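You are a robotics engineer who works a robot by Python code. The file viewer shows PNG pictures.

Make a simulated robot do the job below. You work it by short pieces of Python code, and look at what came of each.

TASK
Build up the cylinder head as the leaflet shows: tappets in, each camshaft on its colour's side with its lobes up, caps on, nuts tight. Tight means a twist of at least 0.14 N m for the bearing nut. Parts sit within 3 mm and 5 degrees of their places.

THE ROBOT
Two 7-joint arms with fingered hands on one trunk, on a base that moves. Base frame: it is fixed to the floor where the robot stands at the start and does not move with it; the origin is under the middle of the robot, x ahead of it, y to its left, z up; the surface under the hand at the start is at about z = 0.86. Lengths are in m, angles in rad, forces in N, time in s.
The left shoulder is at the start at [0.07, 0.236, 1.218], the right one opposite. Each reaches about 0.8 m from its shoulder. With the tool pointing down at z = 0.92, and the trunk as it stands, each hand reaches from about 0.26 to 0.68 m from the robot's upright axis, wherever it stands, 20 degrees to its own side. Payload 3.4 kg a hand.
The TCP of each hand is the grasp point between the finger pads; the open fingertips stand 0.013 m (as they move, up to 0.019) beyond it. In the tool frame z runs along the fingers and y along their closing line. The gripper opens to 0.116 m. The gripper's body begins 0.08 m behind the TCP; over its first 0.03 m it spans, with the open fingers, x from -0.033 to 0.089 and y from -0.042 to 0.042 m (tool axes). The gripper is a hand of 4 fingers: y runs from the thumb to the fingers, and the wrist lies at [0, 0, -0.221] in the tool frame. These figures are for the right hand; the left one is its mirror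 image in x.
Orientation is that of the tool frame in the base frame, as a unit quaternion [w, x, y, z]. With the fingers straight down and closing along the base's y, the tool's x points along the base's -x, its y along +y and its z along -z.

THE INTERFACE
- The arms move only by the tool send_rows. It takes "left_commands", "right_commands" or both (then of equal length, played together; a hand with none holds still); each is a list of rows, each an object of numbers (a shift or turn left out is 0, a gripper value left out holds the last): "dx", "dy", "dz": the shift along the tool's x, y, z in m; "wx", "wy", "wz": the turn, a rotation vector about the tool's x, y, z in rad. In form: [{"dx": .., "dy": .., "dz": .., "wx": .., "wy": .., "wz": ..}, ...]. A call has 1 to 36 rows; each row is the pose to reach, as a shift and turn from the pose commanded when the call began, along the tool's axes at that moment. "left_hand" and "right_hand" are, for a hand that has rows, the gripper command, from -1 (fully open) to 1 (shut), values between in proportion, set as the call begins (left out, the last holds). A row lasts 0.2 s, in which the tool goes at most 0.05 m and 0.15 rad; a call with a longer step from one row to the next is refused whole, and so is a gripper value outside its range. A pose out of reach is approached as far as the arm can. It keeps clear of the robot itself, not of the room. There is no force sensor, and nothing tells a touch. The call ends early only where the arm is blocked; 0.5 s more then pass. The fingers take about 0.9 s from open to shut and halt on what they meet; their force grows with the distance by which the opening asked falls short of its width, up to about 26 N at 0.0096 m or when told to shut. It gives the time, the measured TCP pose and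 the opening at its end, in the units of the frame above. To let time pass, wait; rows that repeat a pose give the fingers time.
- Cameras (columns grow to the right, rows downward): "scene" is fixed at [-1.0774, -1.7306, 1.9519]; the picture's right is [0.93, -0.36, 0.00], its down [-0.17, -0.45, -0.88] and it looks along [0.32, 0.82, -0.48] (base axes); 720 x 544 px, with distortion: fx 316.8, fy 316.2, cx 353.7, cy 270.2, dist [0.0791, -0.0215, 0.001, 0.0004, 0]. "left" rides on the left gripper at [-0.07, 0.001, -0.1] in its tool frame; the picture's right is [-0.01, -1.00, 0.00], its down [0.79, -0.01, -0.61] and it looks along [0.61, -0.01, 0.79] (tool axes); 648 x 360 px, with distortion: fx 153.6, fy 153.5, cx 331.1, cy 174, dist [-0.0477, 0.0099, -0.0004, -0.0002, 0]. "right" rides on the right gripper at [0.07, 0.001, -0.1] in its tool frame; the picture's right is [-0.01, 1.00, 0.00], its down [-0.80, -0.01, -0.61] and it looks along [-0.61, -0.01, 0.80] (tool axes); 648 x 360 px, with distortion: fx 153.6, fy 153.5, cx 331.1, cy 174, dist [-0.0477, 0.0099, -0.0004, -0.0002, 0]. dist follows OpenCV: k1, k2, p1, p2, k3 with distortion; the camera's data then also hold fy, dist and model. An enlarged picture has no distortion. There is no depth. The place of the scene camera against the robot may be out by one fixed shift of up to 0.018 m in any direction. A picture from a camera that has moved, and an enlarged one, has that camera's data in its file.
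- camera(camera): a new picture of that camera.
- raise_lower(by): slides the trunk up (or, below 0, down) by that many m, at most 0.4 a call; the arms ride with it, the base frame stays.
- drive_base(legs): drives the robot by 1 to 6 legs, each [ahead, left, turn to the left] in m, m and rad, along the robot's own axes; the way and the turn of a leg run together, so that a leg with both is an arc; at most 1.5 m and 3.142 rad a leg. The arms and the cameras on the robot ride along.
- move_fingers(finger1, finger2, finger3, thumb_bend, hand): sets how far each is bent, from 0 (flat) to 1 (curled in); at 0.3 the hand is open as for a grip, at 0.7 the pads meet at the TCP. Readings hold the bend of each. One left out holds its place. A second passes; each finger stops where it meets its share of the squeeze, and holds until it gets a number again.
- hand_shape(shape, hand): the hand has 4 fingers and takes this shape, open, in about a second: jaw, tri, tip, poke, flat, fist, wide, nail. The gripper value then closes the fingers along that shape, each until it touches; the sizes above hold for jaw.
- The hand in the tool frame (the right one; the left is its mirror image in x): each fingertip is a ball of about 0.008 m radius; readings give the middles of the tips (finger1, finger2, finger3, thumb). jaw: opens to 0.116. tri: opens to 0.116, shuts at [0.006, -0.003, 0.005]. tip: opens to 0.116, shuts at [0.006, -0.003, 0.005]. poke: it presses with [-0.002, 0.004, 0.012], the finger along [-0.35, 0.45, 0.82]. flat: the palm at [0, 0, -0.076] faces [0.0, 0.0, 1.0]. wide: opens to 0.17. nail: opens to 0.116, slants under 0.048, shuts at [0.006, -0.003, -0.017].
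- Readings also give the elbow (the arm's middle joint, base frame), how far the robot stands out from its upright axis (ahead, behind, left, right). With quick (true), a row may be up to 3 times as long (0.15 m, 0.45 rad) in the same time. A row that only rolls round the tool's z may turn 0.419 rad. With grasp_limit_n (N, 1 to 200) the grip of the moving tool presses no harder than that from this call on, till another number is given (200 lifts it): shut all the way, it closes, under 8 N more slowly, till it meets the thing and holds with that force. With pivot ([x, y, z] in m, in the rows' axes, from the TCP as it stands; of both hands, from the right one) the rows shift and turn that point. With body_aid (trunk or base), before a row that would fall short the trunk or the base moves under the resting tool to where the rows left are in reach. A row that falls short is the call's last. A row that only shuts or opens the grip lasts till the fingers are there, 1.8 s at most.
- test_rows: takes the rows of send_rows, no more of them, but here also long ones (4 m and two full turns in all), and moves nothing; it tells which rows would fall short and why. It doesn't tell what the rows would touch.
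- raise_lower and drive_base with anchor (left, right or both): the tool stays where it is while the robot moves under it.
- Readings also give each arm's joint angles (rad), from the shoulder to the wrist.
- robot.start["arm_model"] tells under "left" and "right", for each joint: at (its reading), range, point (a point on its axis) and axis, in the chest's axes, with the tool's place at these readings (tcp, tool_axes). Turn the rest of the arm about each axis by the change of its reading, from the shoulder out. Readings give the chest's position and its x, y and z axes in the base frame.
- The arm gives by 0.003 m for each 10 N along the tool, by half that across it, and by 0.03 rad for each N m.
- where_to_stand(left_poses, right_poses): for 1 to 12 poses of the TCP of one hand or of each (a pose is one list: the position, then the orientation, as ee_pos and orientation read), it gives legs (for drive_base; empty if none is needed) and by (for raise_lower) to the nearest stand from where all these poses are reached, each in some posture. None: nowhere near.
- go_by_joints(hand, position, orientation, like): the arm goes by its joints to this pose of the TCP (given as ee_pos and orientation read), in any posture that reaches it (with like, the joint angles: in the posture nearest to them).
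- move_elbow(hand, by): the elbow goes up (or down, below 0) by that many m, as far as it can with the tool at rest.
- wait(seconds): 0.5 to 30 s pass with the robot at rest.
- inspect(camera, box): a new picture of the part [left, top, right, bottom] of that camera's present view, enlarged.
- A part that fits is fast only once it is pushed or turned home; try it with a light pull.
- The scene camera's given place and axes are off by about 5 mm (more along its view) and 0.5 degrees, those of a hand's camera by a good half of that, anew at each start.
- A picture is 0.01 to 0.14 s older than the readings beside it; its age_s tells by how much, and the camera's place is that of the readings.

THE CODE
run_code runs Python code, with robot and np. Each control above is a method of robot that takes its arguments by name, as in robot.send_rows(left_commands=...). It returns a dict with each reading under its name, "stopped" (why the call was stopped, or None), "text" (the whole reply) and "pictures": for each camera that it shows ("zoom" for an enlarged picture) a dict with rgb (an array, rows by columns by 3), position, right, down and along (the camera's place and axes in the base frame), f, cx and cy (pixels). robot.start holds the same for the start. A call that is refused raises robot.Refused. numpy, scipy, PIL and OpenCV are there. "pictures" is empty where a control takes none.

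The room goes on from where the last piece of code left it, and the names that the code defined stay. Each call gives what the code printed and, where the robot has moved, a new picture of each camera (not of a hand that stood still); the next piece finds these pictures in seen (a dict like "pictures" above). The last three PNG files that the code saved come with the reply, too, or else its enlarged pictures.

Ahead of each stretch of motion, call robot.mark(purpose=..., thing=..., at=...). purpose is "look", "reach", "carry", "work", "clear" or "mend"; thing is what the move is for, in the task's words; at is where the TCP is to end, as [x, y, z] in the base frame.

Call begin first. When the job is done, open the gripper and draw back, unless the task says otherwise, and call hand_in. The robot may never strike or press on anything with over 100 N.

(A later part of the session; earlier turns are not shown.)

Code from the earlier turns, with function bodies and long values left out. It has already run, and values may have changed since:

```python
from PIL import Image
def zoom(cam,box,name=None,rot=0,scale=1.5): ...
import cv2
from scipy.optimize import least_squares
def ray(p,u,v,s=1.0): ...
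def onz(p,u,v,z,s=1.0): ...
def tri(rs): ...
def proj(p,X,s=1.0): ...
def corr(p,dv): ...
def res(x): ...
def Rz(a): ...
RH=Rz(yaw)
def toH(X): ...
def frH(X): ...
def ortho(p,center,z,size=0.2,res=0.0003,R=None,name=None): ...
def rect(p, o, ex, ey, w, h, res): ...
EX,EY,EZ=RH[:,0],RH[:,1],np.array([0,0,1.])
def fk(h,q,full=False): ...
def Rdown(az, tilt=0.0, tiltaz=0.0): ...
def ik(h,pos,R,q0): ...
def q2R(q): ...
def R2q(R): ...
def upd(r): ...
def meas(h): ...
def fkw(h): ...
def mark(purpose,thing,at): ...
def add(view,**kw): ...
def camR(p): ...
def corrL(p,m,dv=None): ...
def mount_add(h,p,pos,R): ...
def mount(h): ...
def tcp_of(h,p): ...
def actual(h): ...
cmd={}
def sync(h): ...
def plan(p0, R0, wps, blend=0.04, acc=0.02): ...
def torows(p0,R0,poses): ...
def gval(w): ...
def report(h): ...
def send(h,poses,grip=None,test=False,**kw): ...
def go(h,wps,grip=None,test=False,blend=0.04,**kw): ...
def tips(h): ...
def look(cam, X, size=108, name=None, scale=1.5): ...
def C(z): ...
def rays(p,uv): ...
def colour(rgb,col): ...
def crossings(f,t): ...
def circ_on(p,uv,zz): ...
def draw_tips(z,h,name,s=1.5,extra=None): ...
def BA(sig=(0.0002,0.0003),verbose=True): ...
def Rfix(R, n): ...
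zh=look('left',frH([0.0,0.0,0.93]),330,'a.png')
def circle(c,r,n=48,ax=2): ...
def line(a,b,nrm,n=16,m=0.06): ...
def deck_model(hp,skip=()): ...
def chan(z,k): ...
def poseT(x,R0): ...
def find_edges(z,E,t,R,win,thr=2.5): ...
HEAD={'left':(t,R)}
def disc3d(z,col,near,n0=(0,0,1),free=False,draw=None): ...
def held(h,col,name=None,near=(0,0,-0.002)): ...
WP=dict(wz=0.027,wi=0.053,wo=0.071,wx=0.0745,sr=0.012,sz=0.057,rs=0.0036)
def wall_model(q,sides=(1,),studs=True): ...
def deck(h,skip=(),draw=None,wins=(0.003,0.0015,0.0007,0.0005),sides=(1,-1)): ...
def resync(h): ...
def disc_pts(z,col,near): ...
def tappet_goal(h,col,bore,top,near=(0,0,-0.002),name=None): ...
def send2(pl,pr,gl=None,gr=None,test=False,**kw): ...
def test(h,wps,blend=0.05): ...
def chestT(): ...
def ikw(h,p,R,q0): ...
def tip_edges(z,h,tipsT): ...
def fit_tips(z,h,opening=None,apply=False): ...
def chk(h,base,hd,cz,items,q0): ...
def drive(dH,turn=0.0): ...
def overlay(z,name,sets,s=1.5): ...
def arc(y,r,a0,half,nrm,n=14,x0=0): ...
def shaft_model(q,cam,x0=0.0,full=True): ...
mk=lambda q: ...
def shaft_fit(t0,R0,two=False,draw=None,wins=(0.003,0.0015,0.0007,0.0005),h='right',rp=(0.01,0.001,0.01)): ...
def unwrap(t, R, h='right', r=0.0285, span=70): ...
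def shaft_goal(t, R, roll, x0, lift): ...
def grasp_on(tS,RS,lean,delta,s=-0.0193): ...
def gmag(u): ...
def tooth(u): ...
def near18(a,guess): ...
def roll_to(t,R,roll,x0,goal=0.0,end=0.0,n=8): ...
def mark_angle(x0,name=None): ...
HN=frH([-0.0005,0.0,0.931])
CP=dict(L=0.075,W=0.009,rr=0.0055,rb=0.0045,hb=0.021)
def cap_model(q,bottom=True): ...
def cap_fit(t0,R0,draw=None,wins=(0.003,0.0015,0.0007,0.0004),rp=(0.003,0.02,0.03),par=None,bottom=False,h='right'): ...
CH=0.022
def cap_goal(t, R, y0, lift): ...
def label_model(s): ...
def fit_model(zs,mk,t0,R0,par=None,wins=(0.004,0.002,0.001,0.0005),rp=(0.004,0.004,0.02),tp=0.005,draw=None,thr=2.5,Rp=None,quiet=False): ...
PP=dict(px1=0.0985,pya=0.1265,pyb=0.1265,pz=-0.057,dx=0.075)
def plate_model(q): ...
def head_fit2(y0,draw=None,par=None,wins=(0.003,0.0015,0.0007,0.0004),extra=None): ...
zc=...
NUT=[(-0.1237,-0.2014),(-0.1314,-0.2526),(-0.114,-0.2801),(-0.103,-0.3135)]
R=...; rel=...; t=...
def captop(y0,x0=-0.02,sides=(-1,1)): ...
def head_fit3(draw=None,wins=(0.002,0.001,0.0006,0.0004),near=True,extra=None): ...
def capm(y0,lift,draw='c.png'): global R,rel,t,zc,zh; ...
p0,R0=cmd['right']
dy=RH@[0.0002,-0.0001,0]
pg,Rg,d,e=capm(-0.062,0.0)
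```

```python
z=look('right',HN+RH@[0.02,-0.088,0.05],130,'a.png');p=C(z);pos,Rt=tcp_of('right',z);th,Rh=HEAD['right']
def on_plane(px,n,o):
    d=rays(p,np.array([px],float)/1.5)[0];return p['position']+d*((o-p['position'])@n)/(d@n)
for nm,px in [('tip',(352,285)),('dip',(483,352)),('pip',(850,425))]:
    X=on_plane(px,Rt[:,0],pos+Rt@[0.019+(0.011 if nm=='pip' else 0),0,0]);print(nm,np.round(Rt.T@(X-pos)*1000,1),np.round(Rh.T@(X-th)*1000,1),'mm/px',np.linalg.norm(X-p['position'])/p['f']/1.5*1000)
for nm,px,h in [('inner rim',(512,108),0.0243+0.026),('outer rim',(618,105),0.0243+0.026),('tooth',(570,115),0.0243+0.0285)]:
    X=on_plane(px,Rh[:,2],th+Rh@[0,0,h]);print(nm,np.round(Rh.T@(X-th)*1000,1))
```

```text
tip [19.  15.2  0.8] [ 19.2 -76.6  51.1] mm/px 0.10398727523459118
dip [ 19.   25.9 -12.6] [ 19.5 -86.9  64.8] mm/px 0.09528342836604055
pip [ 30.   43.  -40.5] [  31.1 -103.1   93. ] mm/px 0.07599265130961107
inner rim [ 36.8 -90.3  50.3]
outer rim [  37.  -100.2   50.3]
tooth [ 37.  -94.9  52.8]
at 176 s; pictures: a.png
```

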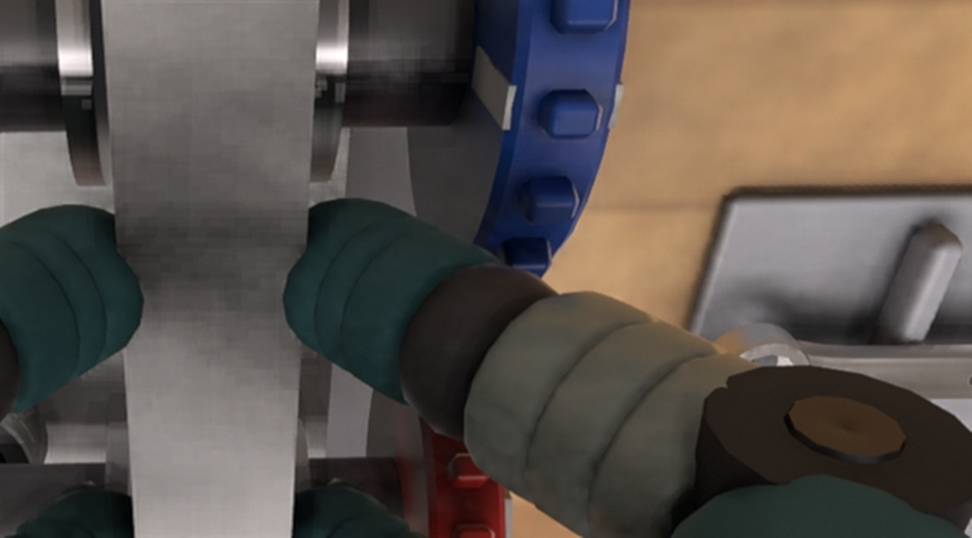

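```python
a=np.radians(np.arange(0,360,2))
SPK=np.vstack([np.stack([0.036+rr*np.sin(a),np.full_like(a,yy),0.0243+rr*np.cos(a)],1) for rr,yy in [(0.026,-0.090),(0.026,-0.1),(0.0285,-0.0925),(0.0285,-0.0975)]])
COL=np.vstack([np.stack([0.036+0.016*np.sin(a),np.full_like(a,yy),0.0243+0.016*np.cos(a)],1) for yy in(-0.072,-0.074)])
def segd(X,a,b):
    u=np.clip((X-a)@(b-a)/((b-a)@(b-a)),0,1);return np.linalg.norm(X-a-u[:,None]*(b-a),axis=1).min()
for lift in(9,7,6,5,4,3,2,0):
    o=[]
    for op in(0,3.5,6):
        d=np.array([0,-op,lift-9])/1000
        A=np.array([0.019,-0.0760,0.0490])+d;B=np.array([0.0195,-0.0869,0.0648])+d
        o+=[round((segd(SPK,A,B)-0.008)*1000,1),round((segd(COL,A,B)-0.008)*1000,1)]
    print(lift,o)
```

```text
9 [np.float64(5.3), np.float64(6.1), np.float64(2.6), np.float64(7.0), np.float64(0.7), np.float64(8.1)]
7 [np.float64(4.2), np.float64(4.5), np.float64(1.5), np.float64(5.5), np.float64(-0.4), np.float64(6.7)]
6 [np.float64(3.7), np.float64(3.7), np.float64(1.0), np.float64(4.8), np.float64(-0.9), np.float64(6.1)]
5 [np.float64(3.1), np.float64(3.0), np.float64(0.4), np.float64(4.1), np.float64(-1.5), np.float64(5.4)]
4 [np.float64(2.6), np.float64(2.2), np.float64(-0.1), np.float64(3.4), np.float64(-2.0), np.float64(4.8)]
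3 [np.float64(2.1), np.float64(1.5), np.float64(-0.6), np.float64(2.8), np.float64(-2.5), np.float64(4.2)]
2 [np.float64(1.5), np.float64(0.8), np.float64(-1.2), np.float64(2.2), np.float64(-3.1), np.float64(3.7)]
0 [np.float64(0.4), np.float64(-0.6), np.float64(-2.3), np.float64(1.0), np.float64(-4.1), np.float64(2.7)]
at 176 s; pictures: none, as the robot has not moved
```

```python
sync('right');p0,R0=cmd['right']
r=send('right',[(p0+[0,0,-dz],R0) for dz in (0.002,0.0037)])
pg,Rg,d,e=capm(-0.062,0.0)
mark('clear','bearing cap',cmd['right'][0])
r=send('right',[cmd['right']],grip=gval(0.0205));tips('right')
head_fit3(draw='h.png');th,Rh=HEAD['right']
t,R,zc=cap_fit(th+Rh@[0,-0.062,WP['wz']+CH],Rh,draw='c.png');cap_goal(t,R,-0.062,0)
z=look('scene',HN+RH@[0,-0.08,0.05],36,'b.png',1.0)
```

```text
right t 177.3 H [-0.0003 -0.0597  0.9795] err mm [-0.5 -0.3 -0.1] mrad [ 2.2 -2.2 -0.2] open 0.0212 q [1.751, 0.862, -1.836, 1.813, -1.48, 1.449, -0.278]
fit n 291 inl 243 med 0.055 H [ -0.37 -60.42 983.03] rot [ 0.3   0.   -0.03] {}
cap in tool [-0.16  0.8  -3.46] rot [2.21 0.86 0.41]
fit n 563 inl 423 med 0.081 H [ -0.31   1.9  931.18] rot [ 0.   -0.13  0.04] {}
hole 1 underside off mm [-0.03 -0.08  5.47]
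hole -1 underside off mm [-0.03 -0.01  5.74]
roll,pitch,yaw [ 0.72  0.12 -0.03]
right t 178.2 H [-0.0003 -0.0599  0.979 ] err mm [-0.5 -0.4 -0.6] mrad [ 2.7 -0.9  0. ] open 0.0213 q [1.749, 0.86, -1.836, 1.812, -1.482, 1.445, -0.278]
[[ 19.1  15.9   4.4]
 [-19.3  16.3   3.7]
 [-18.7 -15.9   3.7]
 [ 18.9 -15.    3.5]] [0.65, 0.65, 0.65, 0.63] 0.0213
fit n 556 inl 433 med 0.079 H [ -0.49   1.25 931.8 ] rot [ 0.05 -0.04  0.04] {}
fit n 270 inl 225 med 0.047 H [ -0.45 -60.82 981.24] rot [ 0.08  0.22 -0.03] {}
cap in tool [-0.19  1.01 -2.19] rot [1.6  0.74 0.42]
hole 1 underside off mm [-0.05 -0.02  3.  ]
hole -1 underside off mm [-0.05  0.05  3.5 ]
roll,pitch,yaw [ 0.08  0.22 -0.03]
at 178 s; pictures: scene, right, h.png, c.png, b.png
```

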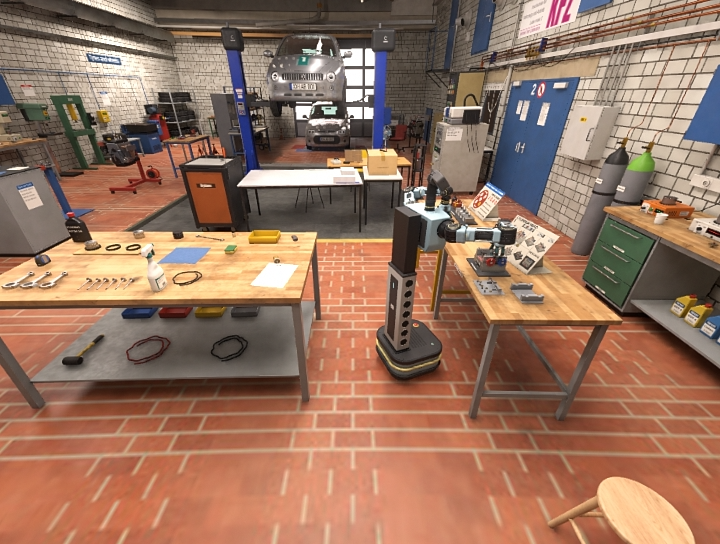

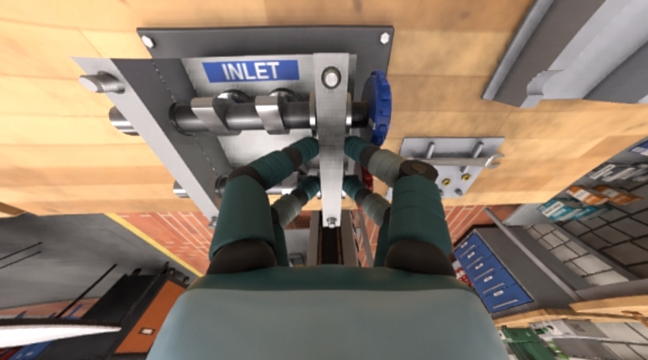

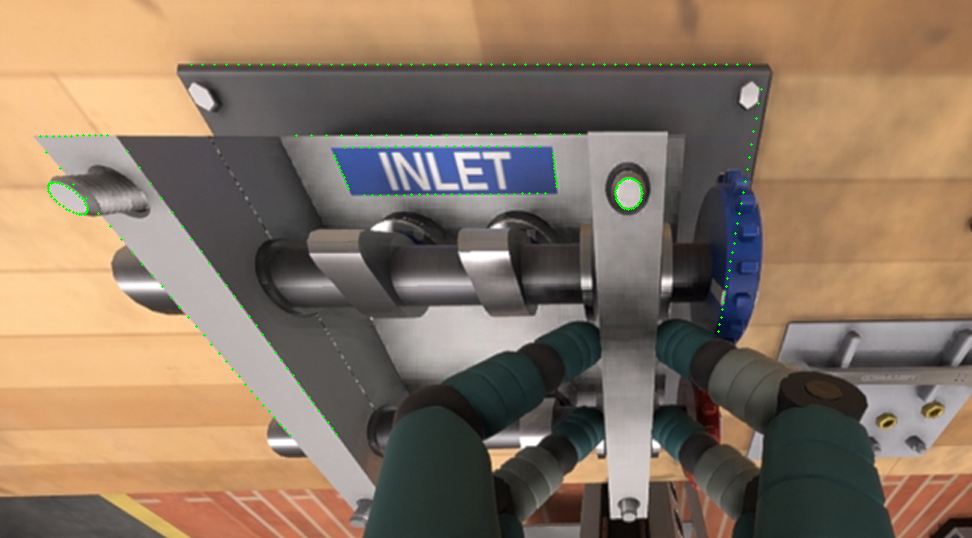

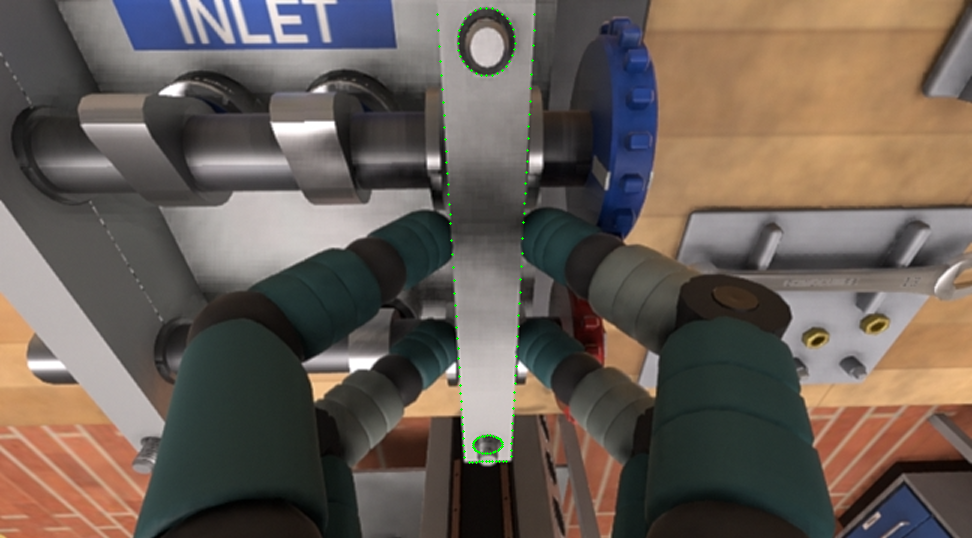

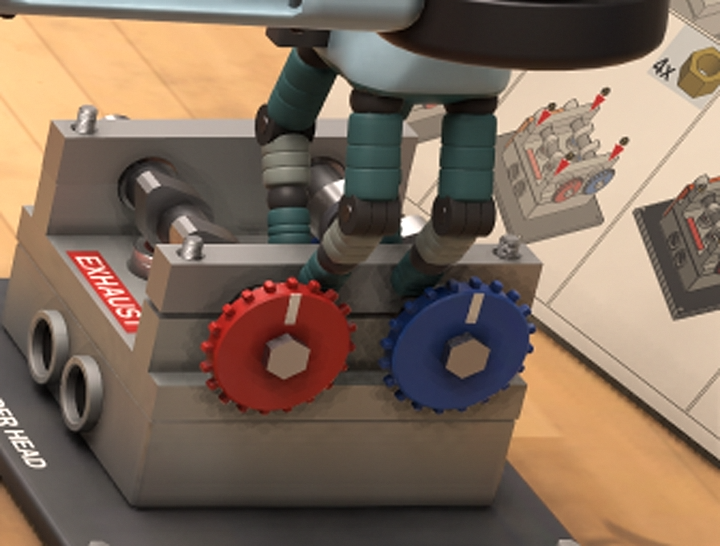

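```python
r=send('right',[cmd['right']],grip=gval(0.025));tips('right')
head_fit3(draw='h.png');th,Rh=HEAD['right']
t,R,zc=cap_fit(th+Rh@[0,-0.062,WP['wz']+CH],Rh,draw='c.png');cap_goal(t,R,-0.062,0)
z=look('scene',HN+RH@[0,-0.08,0.05],36,'b.png',1.0)
```

```text
right t 178.8 H [-0.0003 -0.0599  0.9791] err mm [-0.5 -0.4 -0.5] mrad [ 2.7 -0.9  0. ] open 0.0259 q [1.749, 0.86, -1.836, 1.812, -1.482, 1.445, -0.278]
[[ 19.1  15.9   2.1]
 [-19.7  15.8   2.4]
 [-19.3 -16.3   3.6]
 [ 19.2 -15.9   1.8]] [0.65, 0.65, 0.65, 0.61] 0.0259
fit n 561 inl 438 med 0.081 H [ -0.5    1.32 931.78] rot [ 0.1  -0.02  0.02] {}
fit n 271 inl 223 med 0.042 H [ -0.54 -60.59 982.22] rot [-0.09 -1.13 -0.07] {}
cap in tool [-0.33  0.81 -3.09] rot [1.47 2.07 0.5 ]
hole 1 underside off mm [0.38 0.07 5.56]
hole -1 underside off mm [0.41 0.22 3.03]
roll,pitch,yaw [-0.09 -1.13 -0.07]
at 179 s; pictures: scene, right, h.png, c.png, b.png
```

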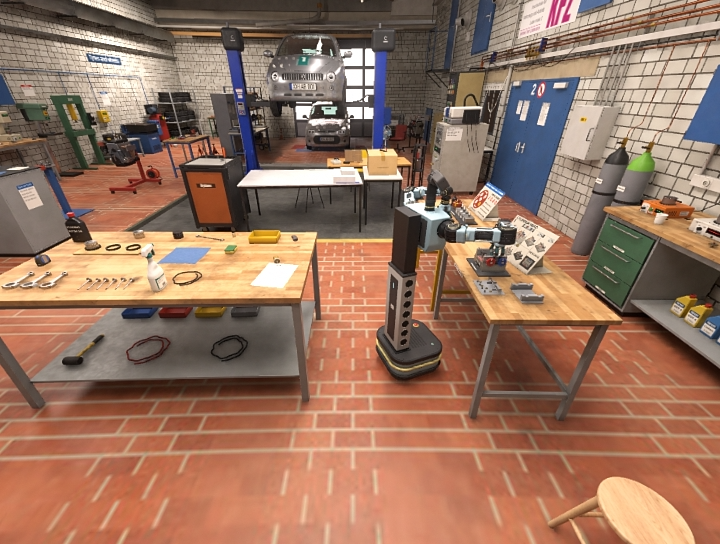

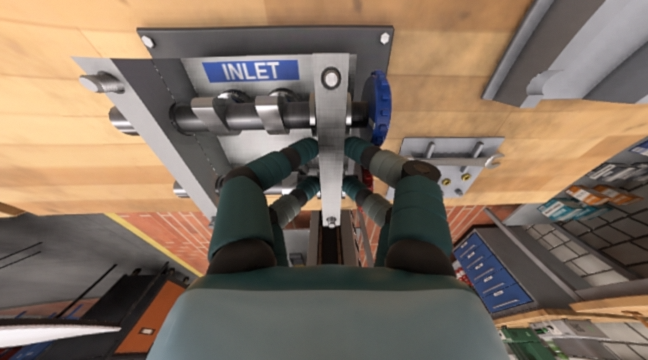

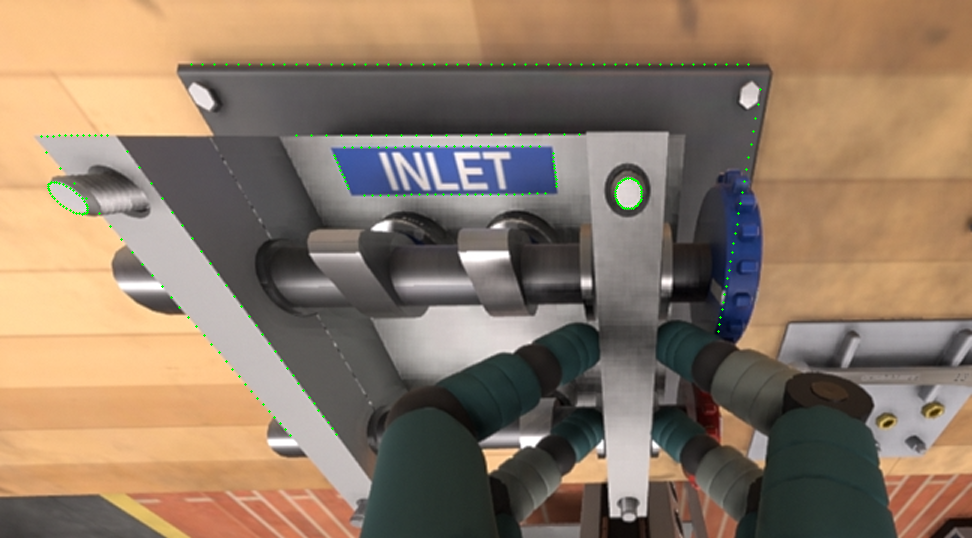

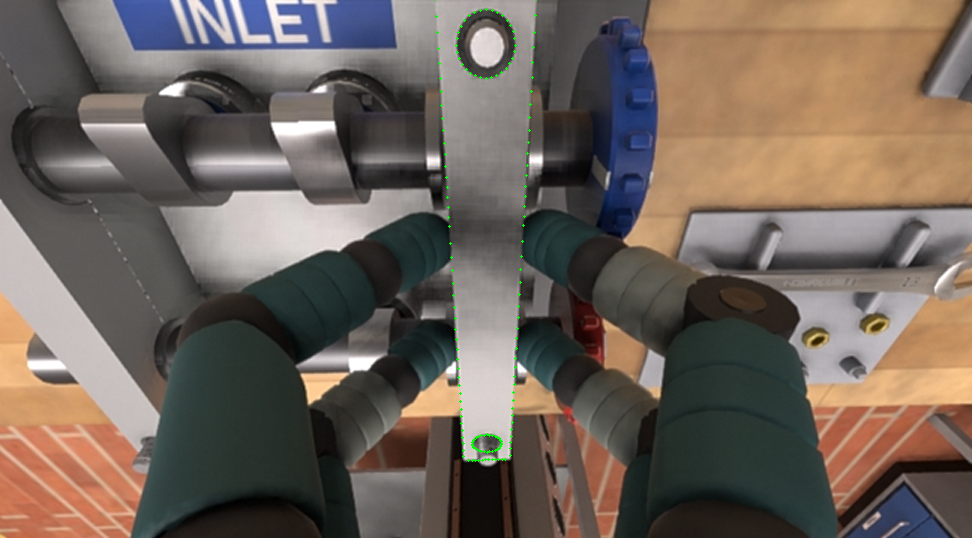

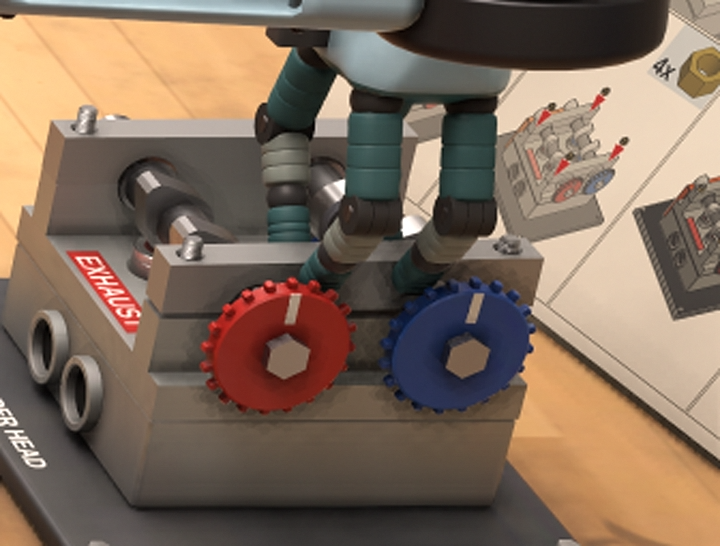

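```python
r=send('right',[cmd['right']],grip=gval(0.0305));tips('right')
head_fit3(draw='h.png');th,Rh=HEAD['right']
t,R,zc=cap_fit(th+Rh@[0,-0.062,WP['wz']+CH],Rh,draw='c.png');cap_goal(t,R,-0.062,0)
z=look('scene',HN+RH@[0,-0.08,0.05],36,'b.png',1.0)
```

```text
right t 179.9 H [-0.0008 -0.0589  0.9799] err mm [-1.   0.6  0.3] mrad [ 0.4 -1.1 -0.6] open 0.0291 q [1.751, 0.86, -1.834, 1.813, -1.482, 1.449, -0.278]
[[ 19.5  19.7   4.4]
 [-19.2  21.2   4.4]
 [-18.2 -22.5   3.7]
 [ 19.2 -21.6   3.4]] [0.62, 0.61, 0.61, 0.6] 0.0291
fit n 565 inl 435 med 0.083 H [ -0.8    1.88 931.09] rot [-0.02 -0.03 -0.06] {}
fit n 295 inl 254 med 0.042 H [ -0.77 -59.98 977.96] rot [-0.11  0.   -0.01] {}
cap in tool [0.03 1.06 1.99] rot [1.46 0.94 0.47]
hole 1 underside off mm [0.12 0.07 0.58]
hole -1 underside off mm [0.12 0.1  0.59]
roll,pitch,yaw [-0.11  0.   -0.01]
at 180 s; pictures: scene, h.png, c.png, b.png
```

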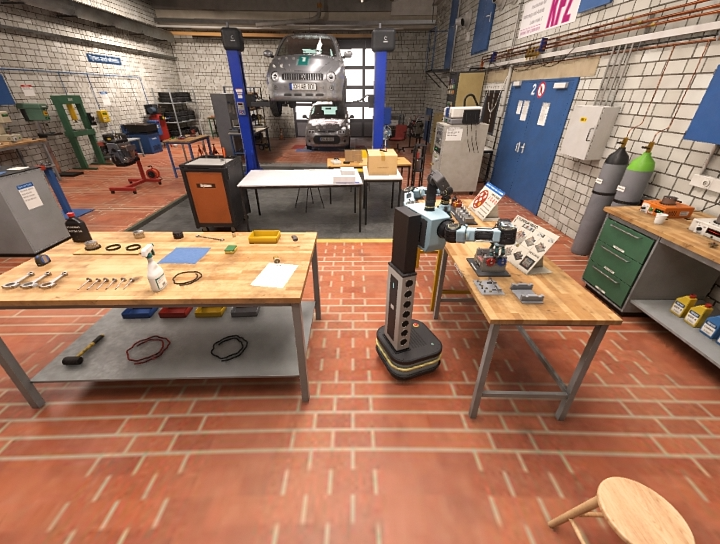

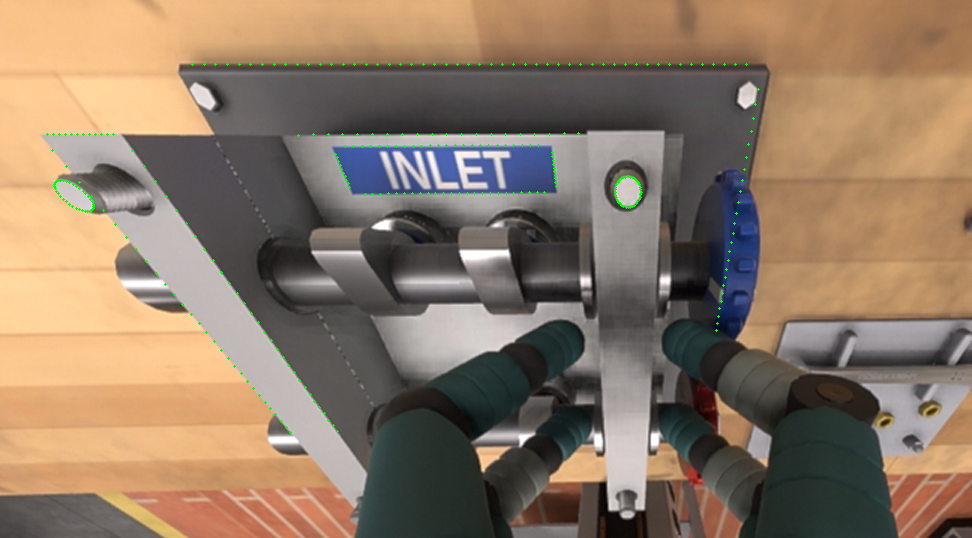

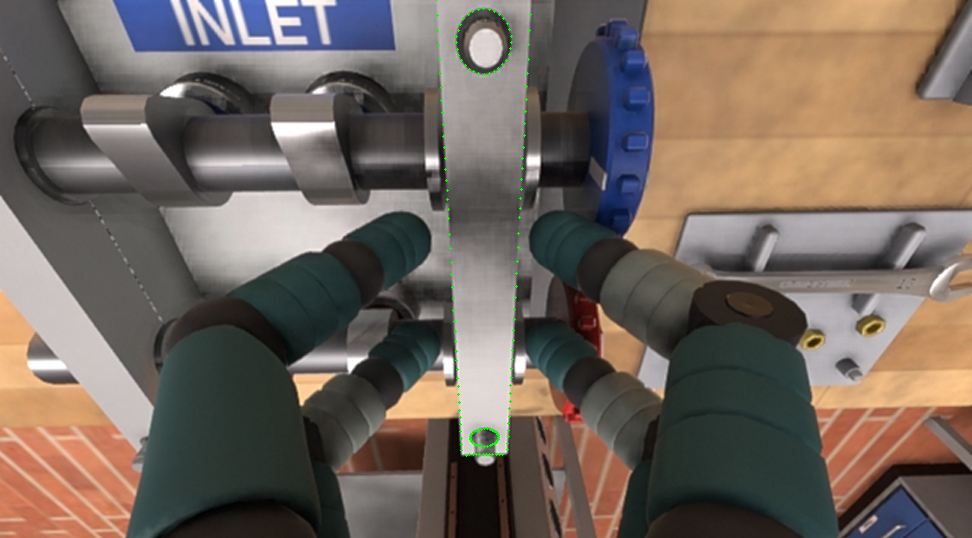

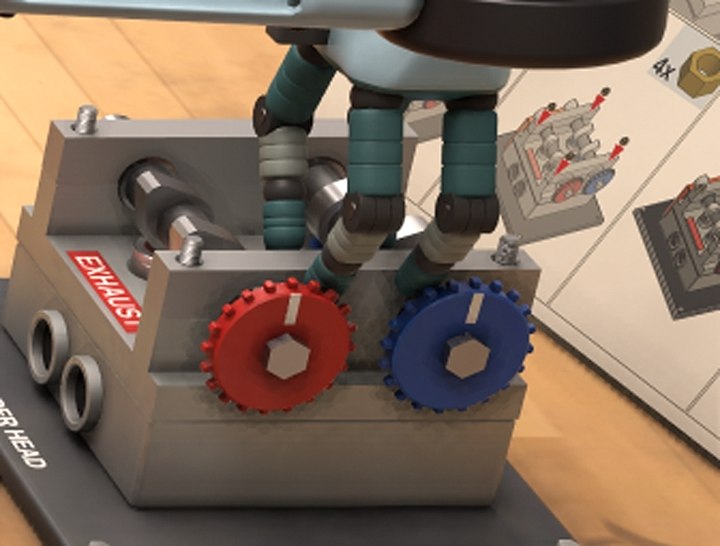

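```python
p,Rt=resync('right')
over=frH([-0.125,-0.29,0.925])
wp=[(p+RH@[0,0.002,0.035],None,0.02),(frH([-0.06,-0.17,1.03]),Rdown(0),0.04),(over+[0,0,0.04],None,0.04),(over,None,0.03)]
if test('right',wp,0.03):
    mark('clear','bearing cap',p+[0,0,0.04]);
    ps=plan(*cmd['right'],wp,0.03)
    mark('reach','bearing nut',frH([-0.122,-0.3135,0.875]))
    send('right',ps)
    r=upd(robot.hand_shape(shape='nail',hand='right'));tips('right');print(r['text'][:1500])
    z=look('right',frH([-0.11,-0.26,0.868]),260,'a.png')
    print(mark_angle(-0.036),mark_angle(0.036))
```

```text
12 every row is in reach
right t 183.6 H [-0.1258 -0.2884  0.9247] err mm [-0.8  1.6 -0.3] mrad [-3.3  1.6 -2.7] open 0.0306 q [1.74, 1.958, -2.018, 2.45, -1.84, 1.44, -0.674]
[[ 19.   65.2   5.4]
 [-19.3  63.8   5.1]
 [-18.5 -65.1   5.4]
 [ 18.7 -65.2   5.9]] [0.31, 0.31, 0.31, 0.31] 0.1139
time_s: 184.5
left_ee_pos: [0.3476, 0.1212, 1.0981]
left_orientation: [-0.002, -0.565, 0.825, -0.003]
left_opening: 0.0498
left_shape: tri
left_bend: [0.53, 0.53, 0.53, 0.53]
left_fingertips: [[-0.0194, 0.0329, 0.0029], [0.0192, 0.0324, 0.0048], [0.0189, -0.0332, 0.0046], [-0.0184, -0.0325, 0.0055]]
left_joint angles: [1.822, 1.199, -1.45, 2.344, -1.251, 1.751, 0.81]
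left_elbow: [0.2078, 0.3877, 1.2571]
right_ee_pos: [0.2875, -0.4686, 0.9235]
right_orientation: [0.001, 0.983, -0.185, -0.001]
right_opening: 0.1139
right_shape: nail
right_bend: [0.31, 0.31, 0.31, 0.31]
right_fingertips: [[0.019, 0.0652, 0.0054], [-0.0193, 0.0638, 0.0051], [-0.0185, -0.0651, 0.0054], [0.0187, -0.0652, 0.0059]]
right_joint angles: [1.74, 1.958, -2.018, 2.45, -1.84, 1.44, -0.674]
right_elbow: [0.0141, -0.5916, 1.1952]
trunk travel left (down, up): [-0.725, 0.215]
robot x, y, heading: [0.0189, -0.0969, -0.001]
stands out: [0.401, 0.263, 0.543, 0.568]
chest position: [0.0197, -0.0938, 1.22]
chest axes: [[1.0, 0.0017, -0.0013], [-0.0017, 1.0, 0.0004], [0.0013, -0.0004, 1.0]]
Traceback (most recent call last):
  File "code125", line 11, in <module>
    print(mark_angle(-0.036),mark_angle(0.036))
          ~~~~~~~~~~^^^^^^^^
  File "code91", line 8, in mark_angle
    lab,n=ndi.label(ndi.binary_opening(m,iterations=4));m=lab==np.argmax(np.bincount(lab.ravel())[1:])+1
                                                               ~~~~~~~~~^^^^^^^^^^^^^^^^^^^^^^^^^^^^^^
ValueError: attempt to get argmax of an empty sequence
at 185 s; pictures: scene, right, a.png
```

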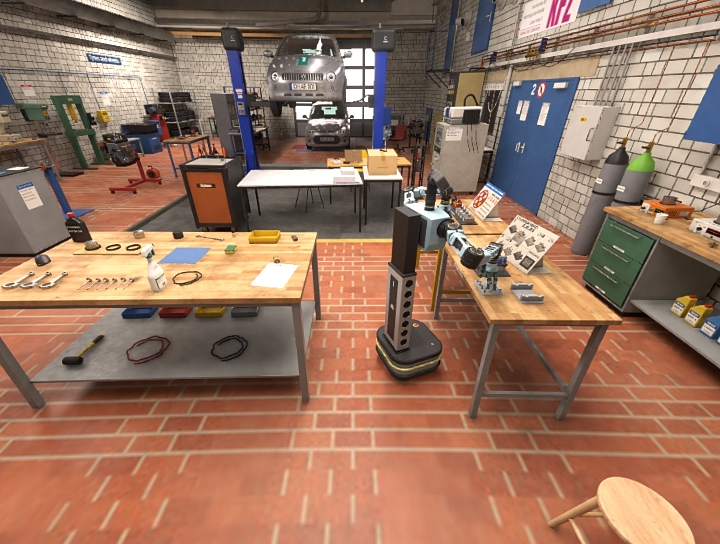

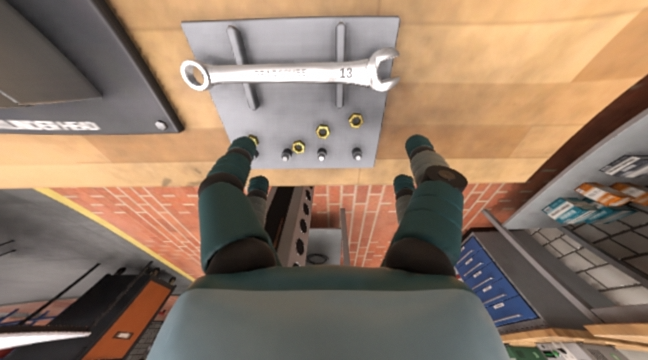

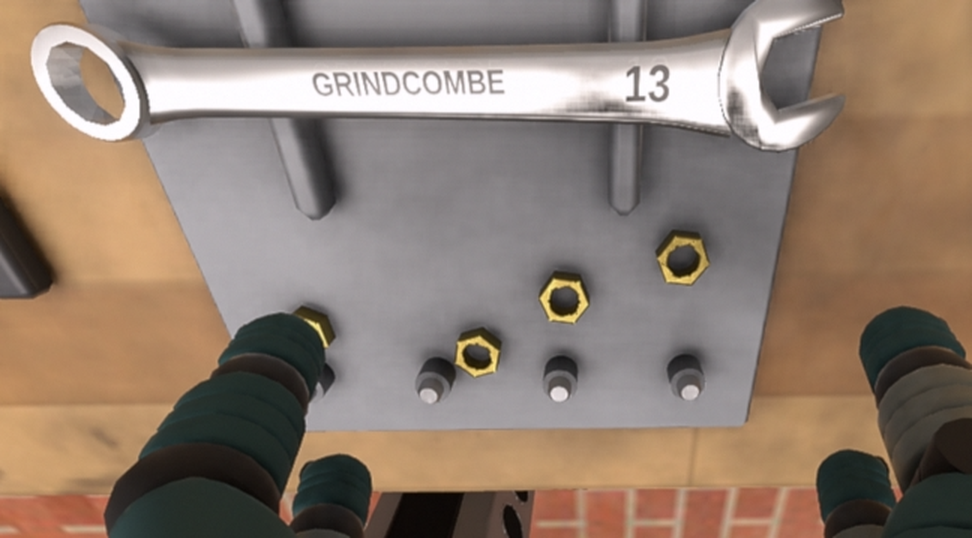

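```python
zn=[look('right',frH([*n,0.868]),54,f'n{i}.png') for i,n in enumerate(NUT)]
```

```text
at 185 s; pictures: n1.png, n2.png, n3.png
```

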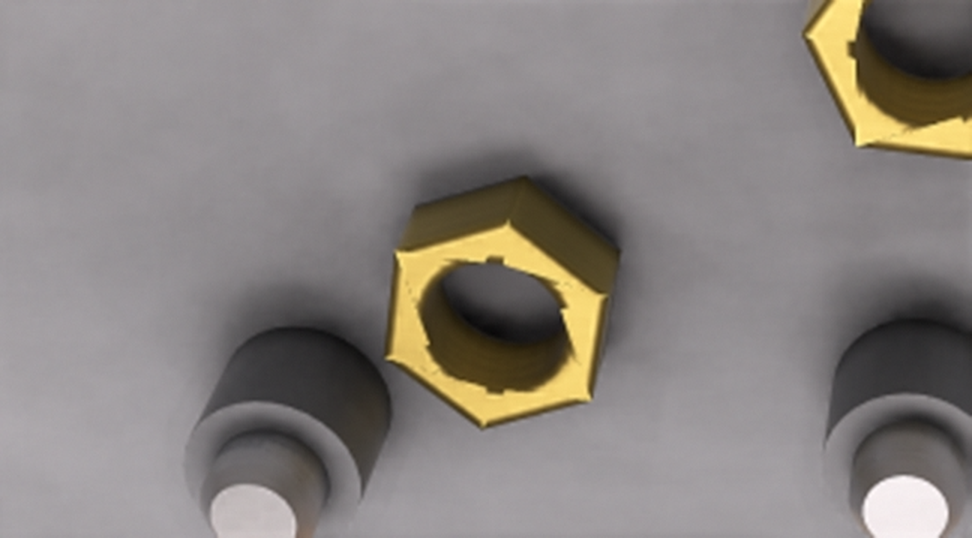

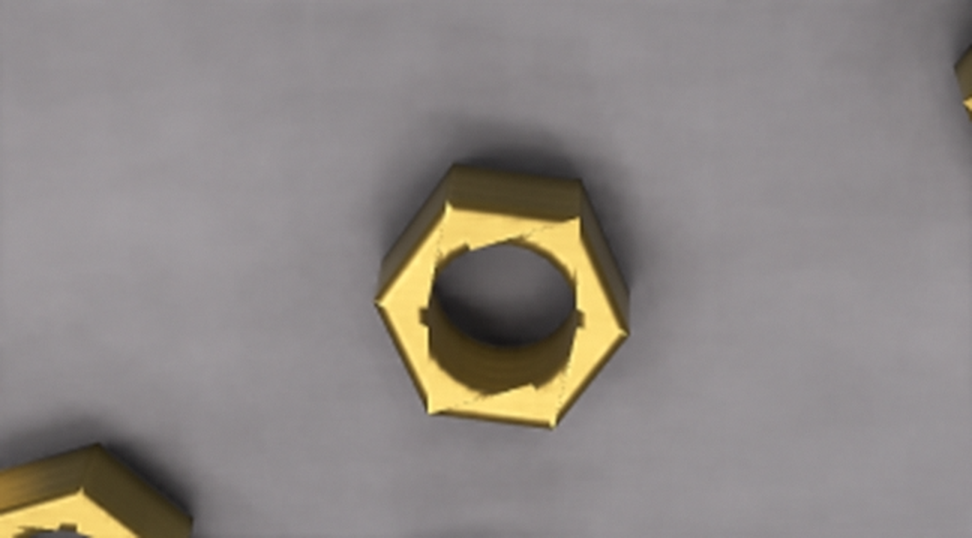

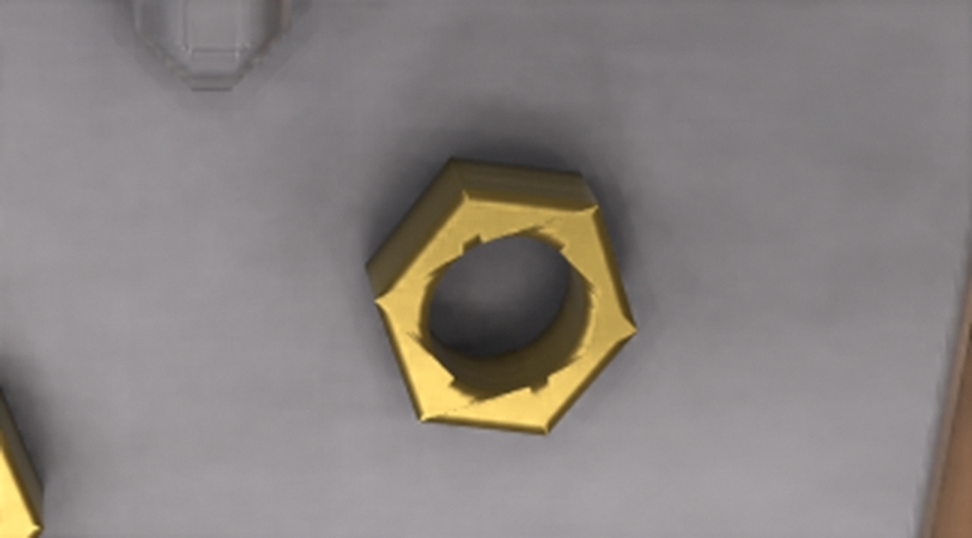

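```python
NP=dict(af=0.013,h=0.0065,ri=0.0043)
def hexv(af,z): 
    a=np.radians(np.arange(7)*60+0.0);return np.stack([np.cos(a),np.sin(a),0*a],1)*af/np.sqrt(3)+[0,0,z]
def nut_model(q,cam,hole=True,faces=range(6)):
    # nut frame: origin at the middle of the top face, corners along x; cam = camera place in that frame
    T=hexv(q['af'],0);B=hexv(q['af'],-q['h']);E=[];vis=[]
    for i in range(6):
        n=(T[i]+T[i+1])/2;n/=np.linalg.norm(n);vis.append((cam-T[i])@n>0)
    for i in faces:
        n=(T[i]+T[i+1])/2;n/=np.linalg.norm(n)
        if vis[i]: E.append((*line(B[i],B[i+1],n,10,0.12),'brass'))
        else: E.append((*line(T[i],T[i+1],n,10,0.12),'brass'))
        if vis[i]!=vis[i-1]: E.append((*line(T[i],B[i],T[i]/np.linalg.norm(T[i]),6,0.15),'brass'))
    return E
def corner_fit(z,top,bot,X0,s=1.5):
    p=C(z)
    def f(x):
        R=RH@Rz(x[3]);T=hexv(0.013,0)[:6];B=hexv(0.013,-x[4])[:6]
        uvT=proj(p,T@R.T+x[:3],s);uvB=proj(p,B@R.T+x[:3],s)
        r=[uvT[np.argmin(np.linalg.norm(uvT-c,axis=1))]-c for c in np.array(top,float)]+[uvB[np.argmin(np.linalg.norm(uvB-c,axis=1))]-c for c in np.array(bot,float)]
        return np.concatenate(r)
    c=np.mean(top,0);X0=onz(p,*c,0.871,s)
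    S=min([least_squares(f,[*X0,a,0.0065],x_scale=[.001]*3+[.1,.001]) for a in np.radians([0,20,40])],key=lambda s:s.cost)
    print(np.round(toH(S.x[:3])*1000,1),'corner az',round(np.degrees(S.x[3])%60,1),'h',round(S.x[4]*1000,2),'rms',np.sqrt(np.mean(S.fun**2)));return S.x
corner_fit(zn[2],[(447,205),(580,218),(628,333),(555,428),(428,412),(376,301)],[(452,164),(582,179)],None)
corner_fit(zn[1],[(396,250),(509,222),(608,294),(591,400),(484,428),(386,357)],[(415,206),(527,177),(621,250)],None)
corner_fit(zn[3],[(467,194),(598,206),(636,329),(548,434),(420,420),(375,299)],[(453,158),(582,172),(365,267)],None)
pcam=C(zn[1])
for zt in(0.879,0.881,0.883):
    print(zt,toH(onz(pcam,906,512,zt,1.5)),toH(onz(pcam,253,521,zt,1.5)))
g=rect(C(z),frH([-0.11,-0.26,0.8645]),-EY,EX,0.18,0.13,0.00015);Image.fromarray(g).save('a.png')
zs_=look('scene',frH([-0.12,-0.26,0.87]),26,'b.png',1.3)
```

```text
[-116.  -280.9  871.4] corner az 21.7 h 6.37 rms 1.410726612941597
[-133.6 -252.8  871.2] corner az 45.5 h 6.28 rms 1.1100675171727699
[-104.6 -314.9  871.8] corner az 22.8 h 6.21 rms 1.3734748034269981
0.879 [-0.1429 -0.2783  0.879 ] [-0.1428 -0.2375  0.879 ]
0.881 [-0.1417 -0.2785  0.881 ] [-0.1416 -0.2382  0.881 ]
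0.883 [-0.1404 -0.2787  0.883 ] [-0.1404 -0.239   0.883 ]
at 185 s; pictures: a.png, b.png
```

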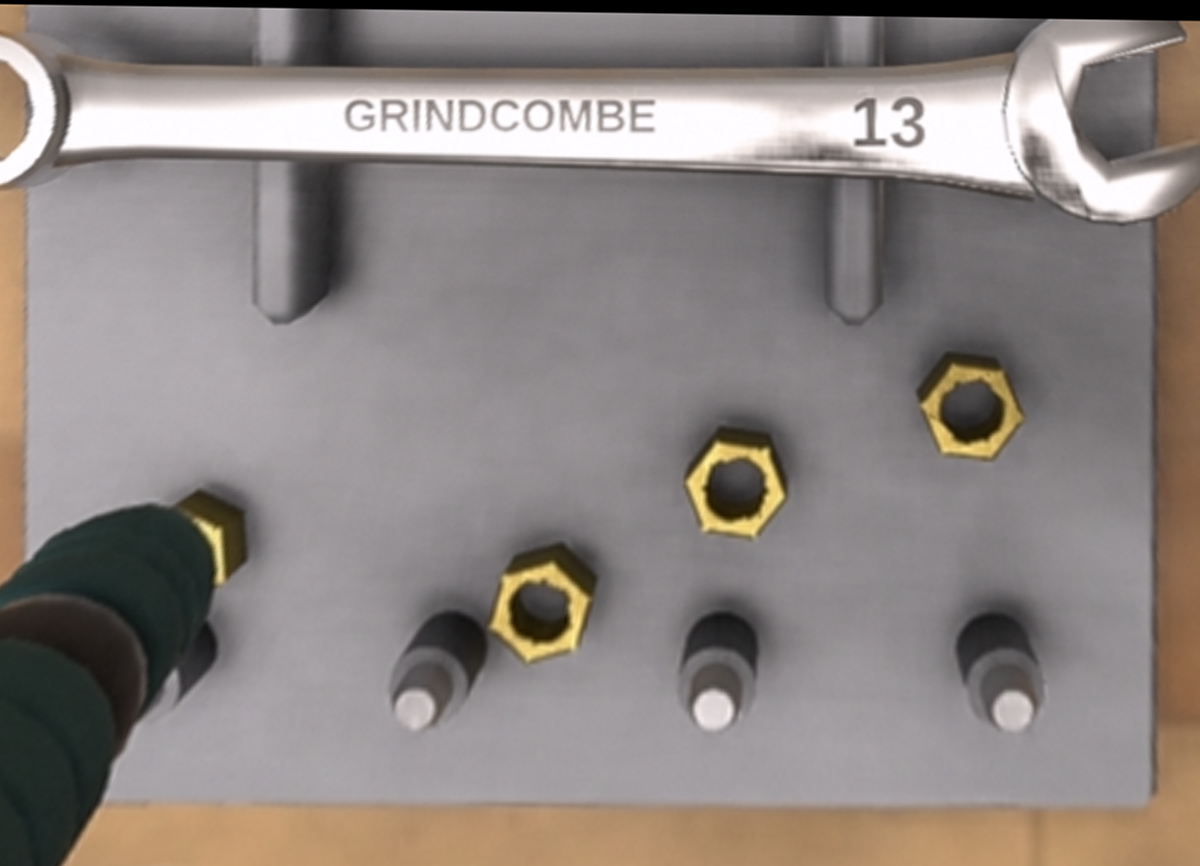

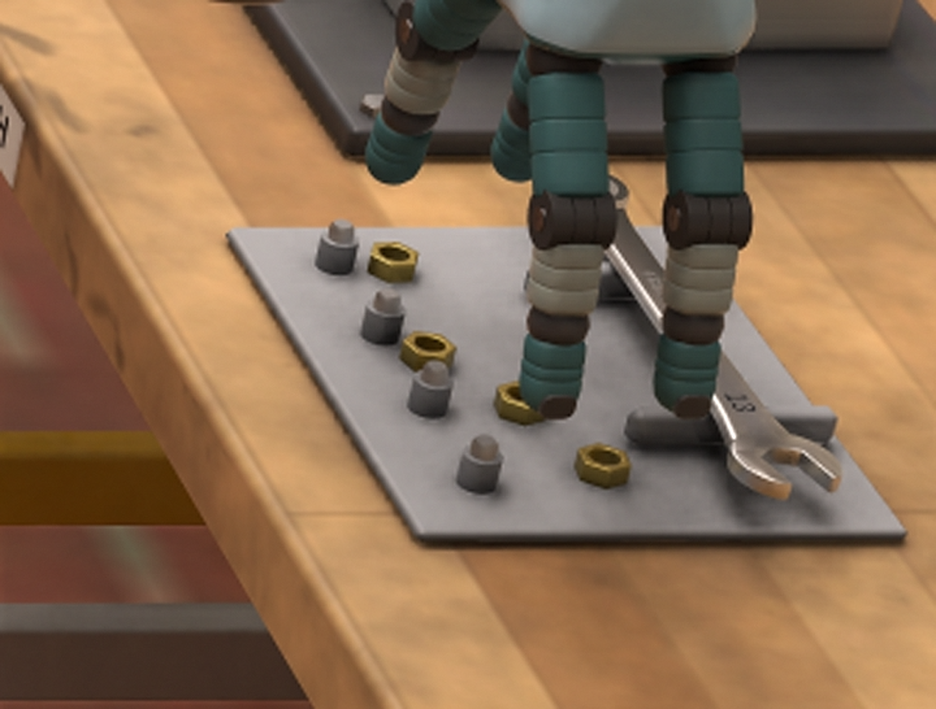

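```python
p,Rt=cmd['right']
r=go('right',[(p+[0,0,-0.012],None,0.005)],grip=gval(0.023));tips('right')
pos,Rt=actual('right')
z1=look('scene',pos+[0,0,0.02],26,'a.png',1.3)
z2=look('right',pos+Rt@[0.019,0,-0.017],130,'b.png')
z3=look('left',pos+[0,0,0.02],108,'c.png')
```

```text
right t 185.8 H [-0.1263 -0.2886  0.9125] err mm [-1.3  1.4 -0.5] mrad [-3.6  1.8 -2. ] open 0.0441 q [1.717, 1.943, -2.046, 2.436, -1.869, 1.398, -0.667]
[[ 19.4  27.5 -14. ]
 [-18.6  28.7 -12.9]
 [-19.4 -28.  -12.7]
 [ 18.7 -26.4 -16.4]] [0.59, 0.58, 0.59, 0.48] 0.0441
at 186 s; pictures: scene, right, a.png, b.png, c.png
```

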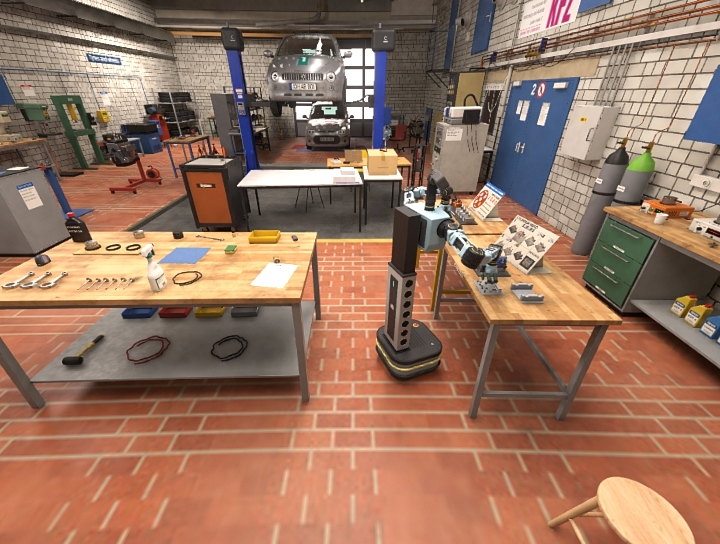

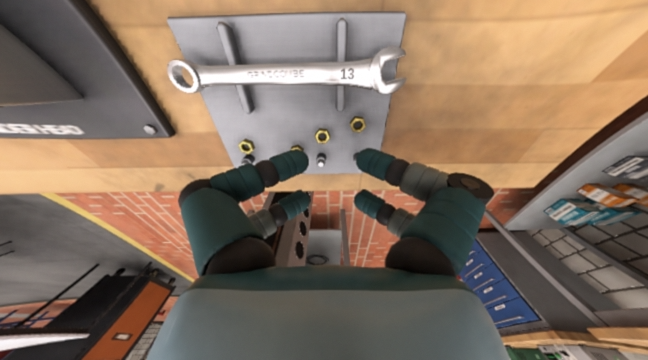

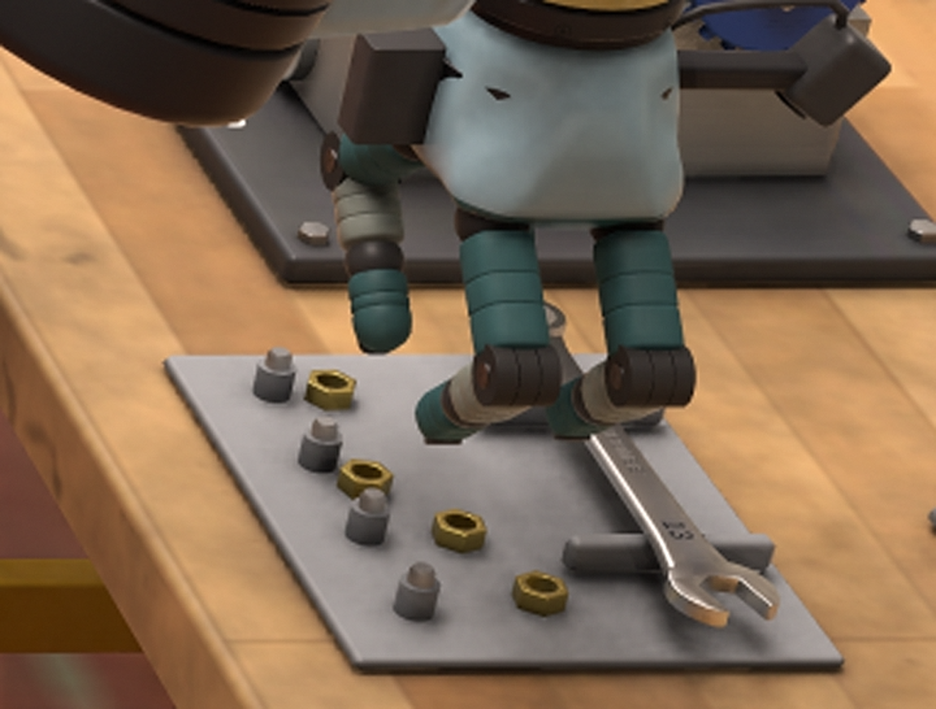

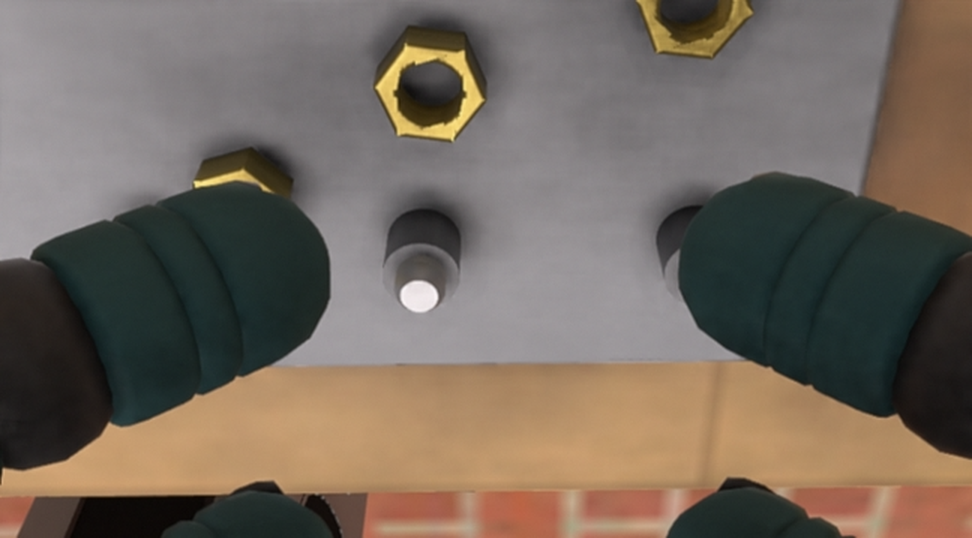

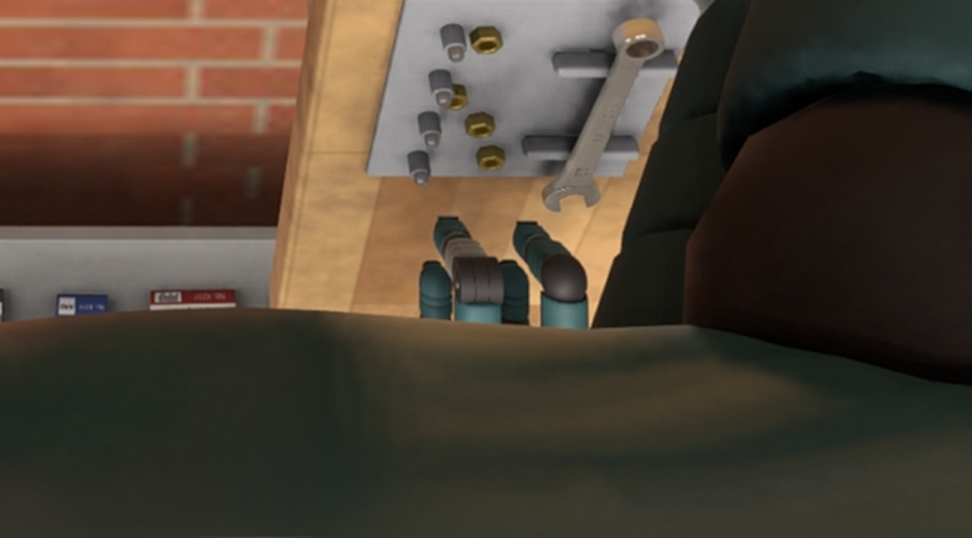

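```python
pos,Rt=actual('right')
z2=look('right',pos+Rt@[0.0,0,-0.03],330)
def side(z,x,name,w=0.17,h=0.08,res=0.00017,zc=-0.03):
    pos,Rt=tcp_of('right',z)
    g=rect(C(z),pos+Rt@[x,0,zc],Rt[:,1],-Rt[:,2],w,h,res).copy()
    for yy in np.arange(-0.08,0.081,0.01):
        u=int(round(yy/res+g.shape[1]/2));cv2.line(g,(u,0),(u,g.shape[0]),(255,255,0) if abs(yy)<1e-6 else (0,255,255),1) if 0<=u<g.shape[1] else None
    for zz in np.arange(-0.07,0.021,0.01):
        v=int(round((zz-zc)/res+g.shape[0]/2))
        if 0<=v<g.shape[0]: cv2.line(g,(0,v),(g.shape[1],v),(255,255,0) if abs(zz)<1e-6 else (0,255,255),1)
    Image.fromarray(g).save(name)
side(z2,0.019,'a.png')
z3=look('right',pos+Rt@[-0.019,0.015,-0.012],70,'b.png')
z4=look('scene',pos+Rt@[0,0.02,-0.015],12,'c.png',1.2)
```

```text
at 186 s; pictures: a.png, b.png, c.png
```

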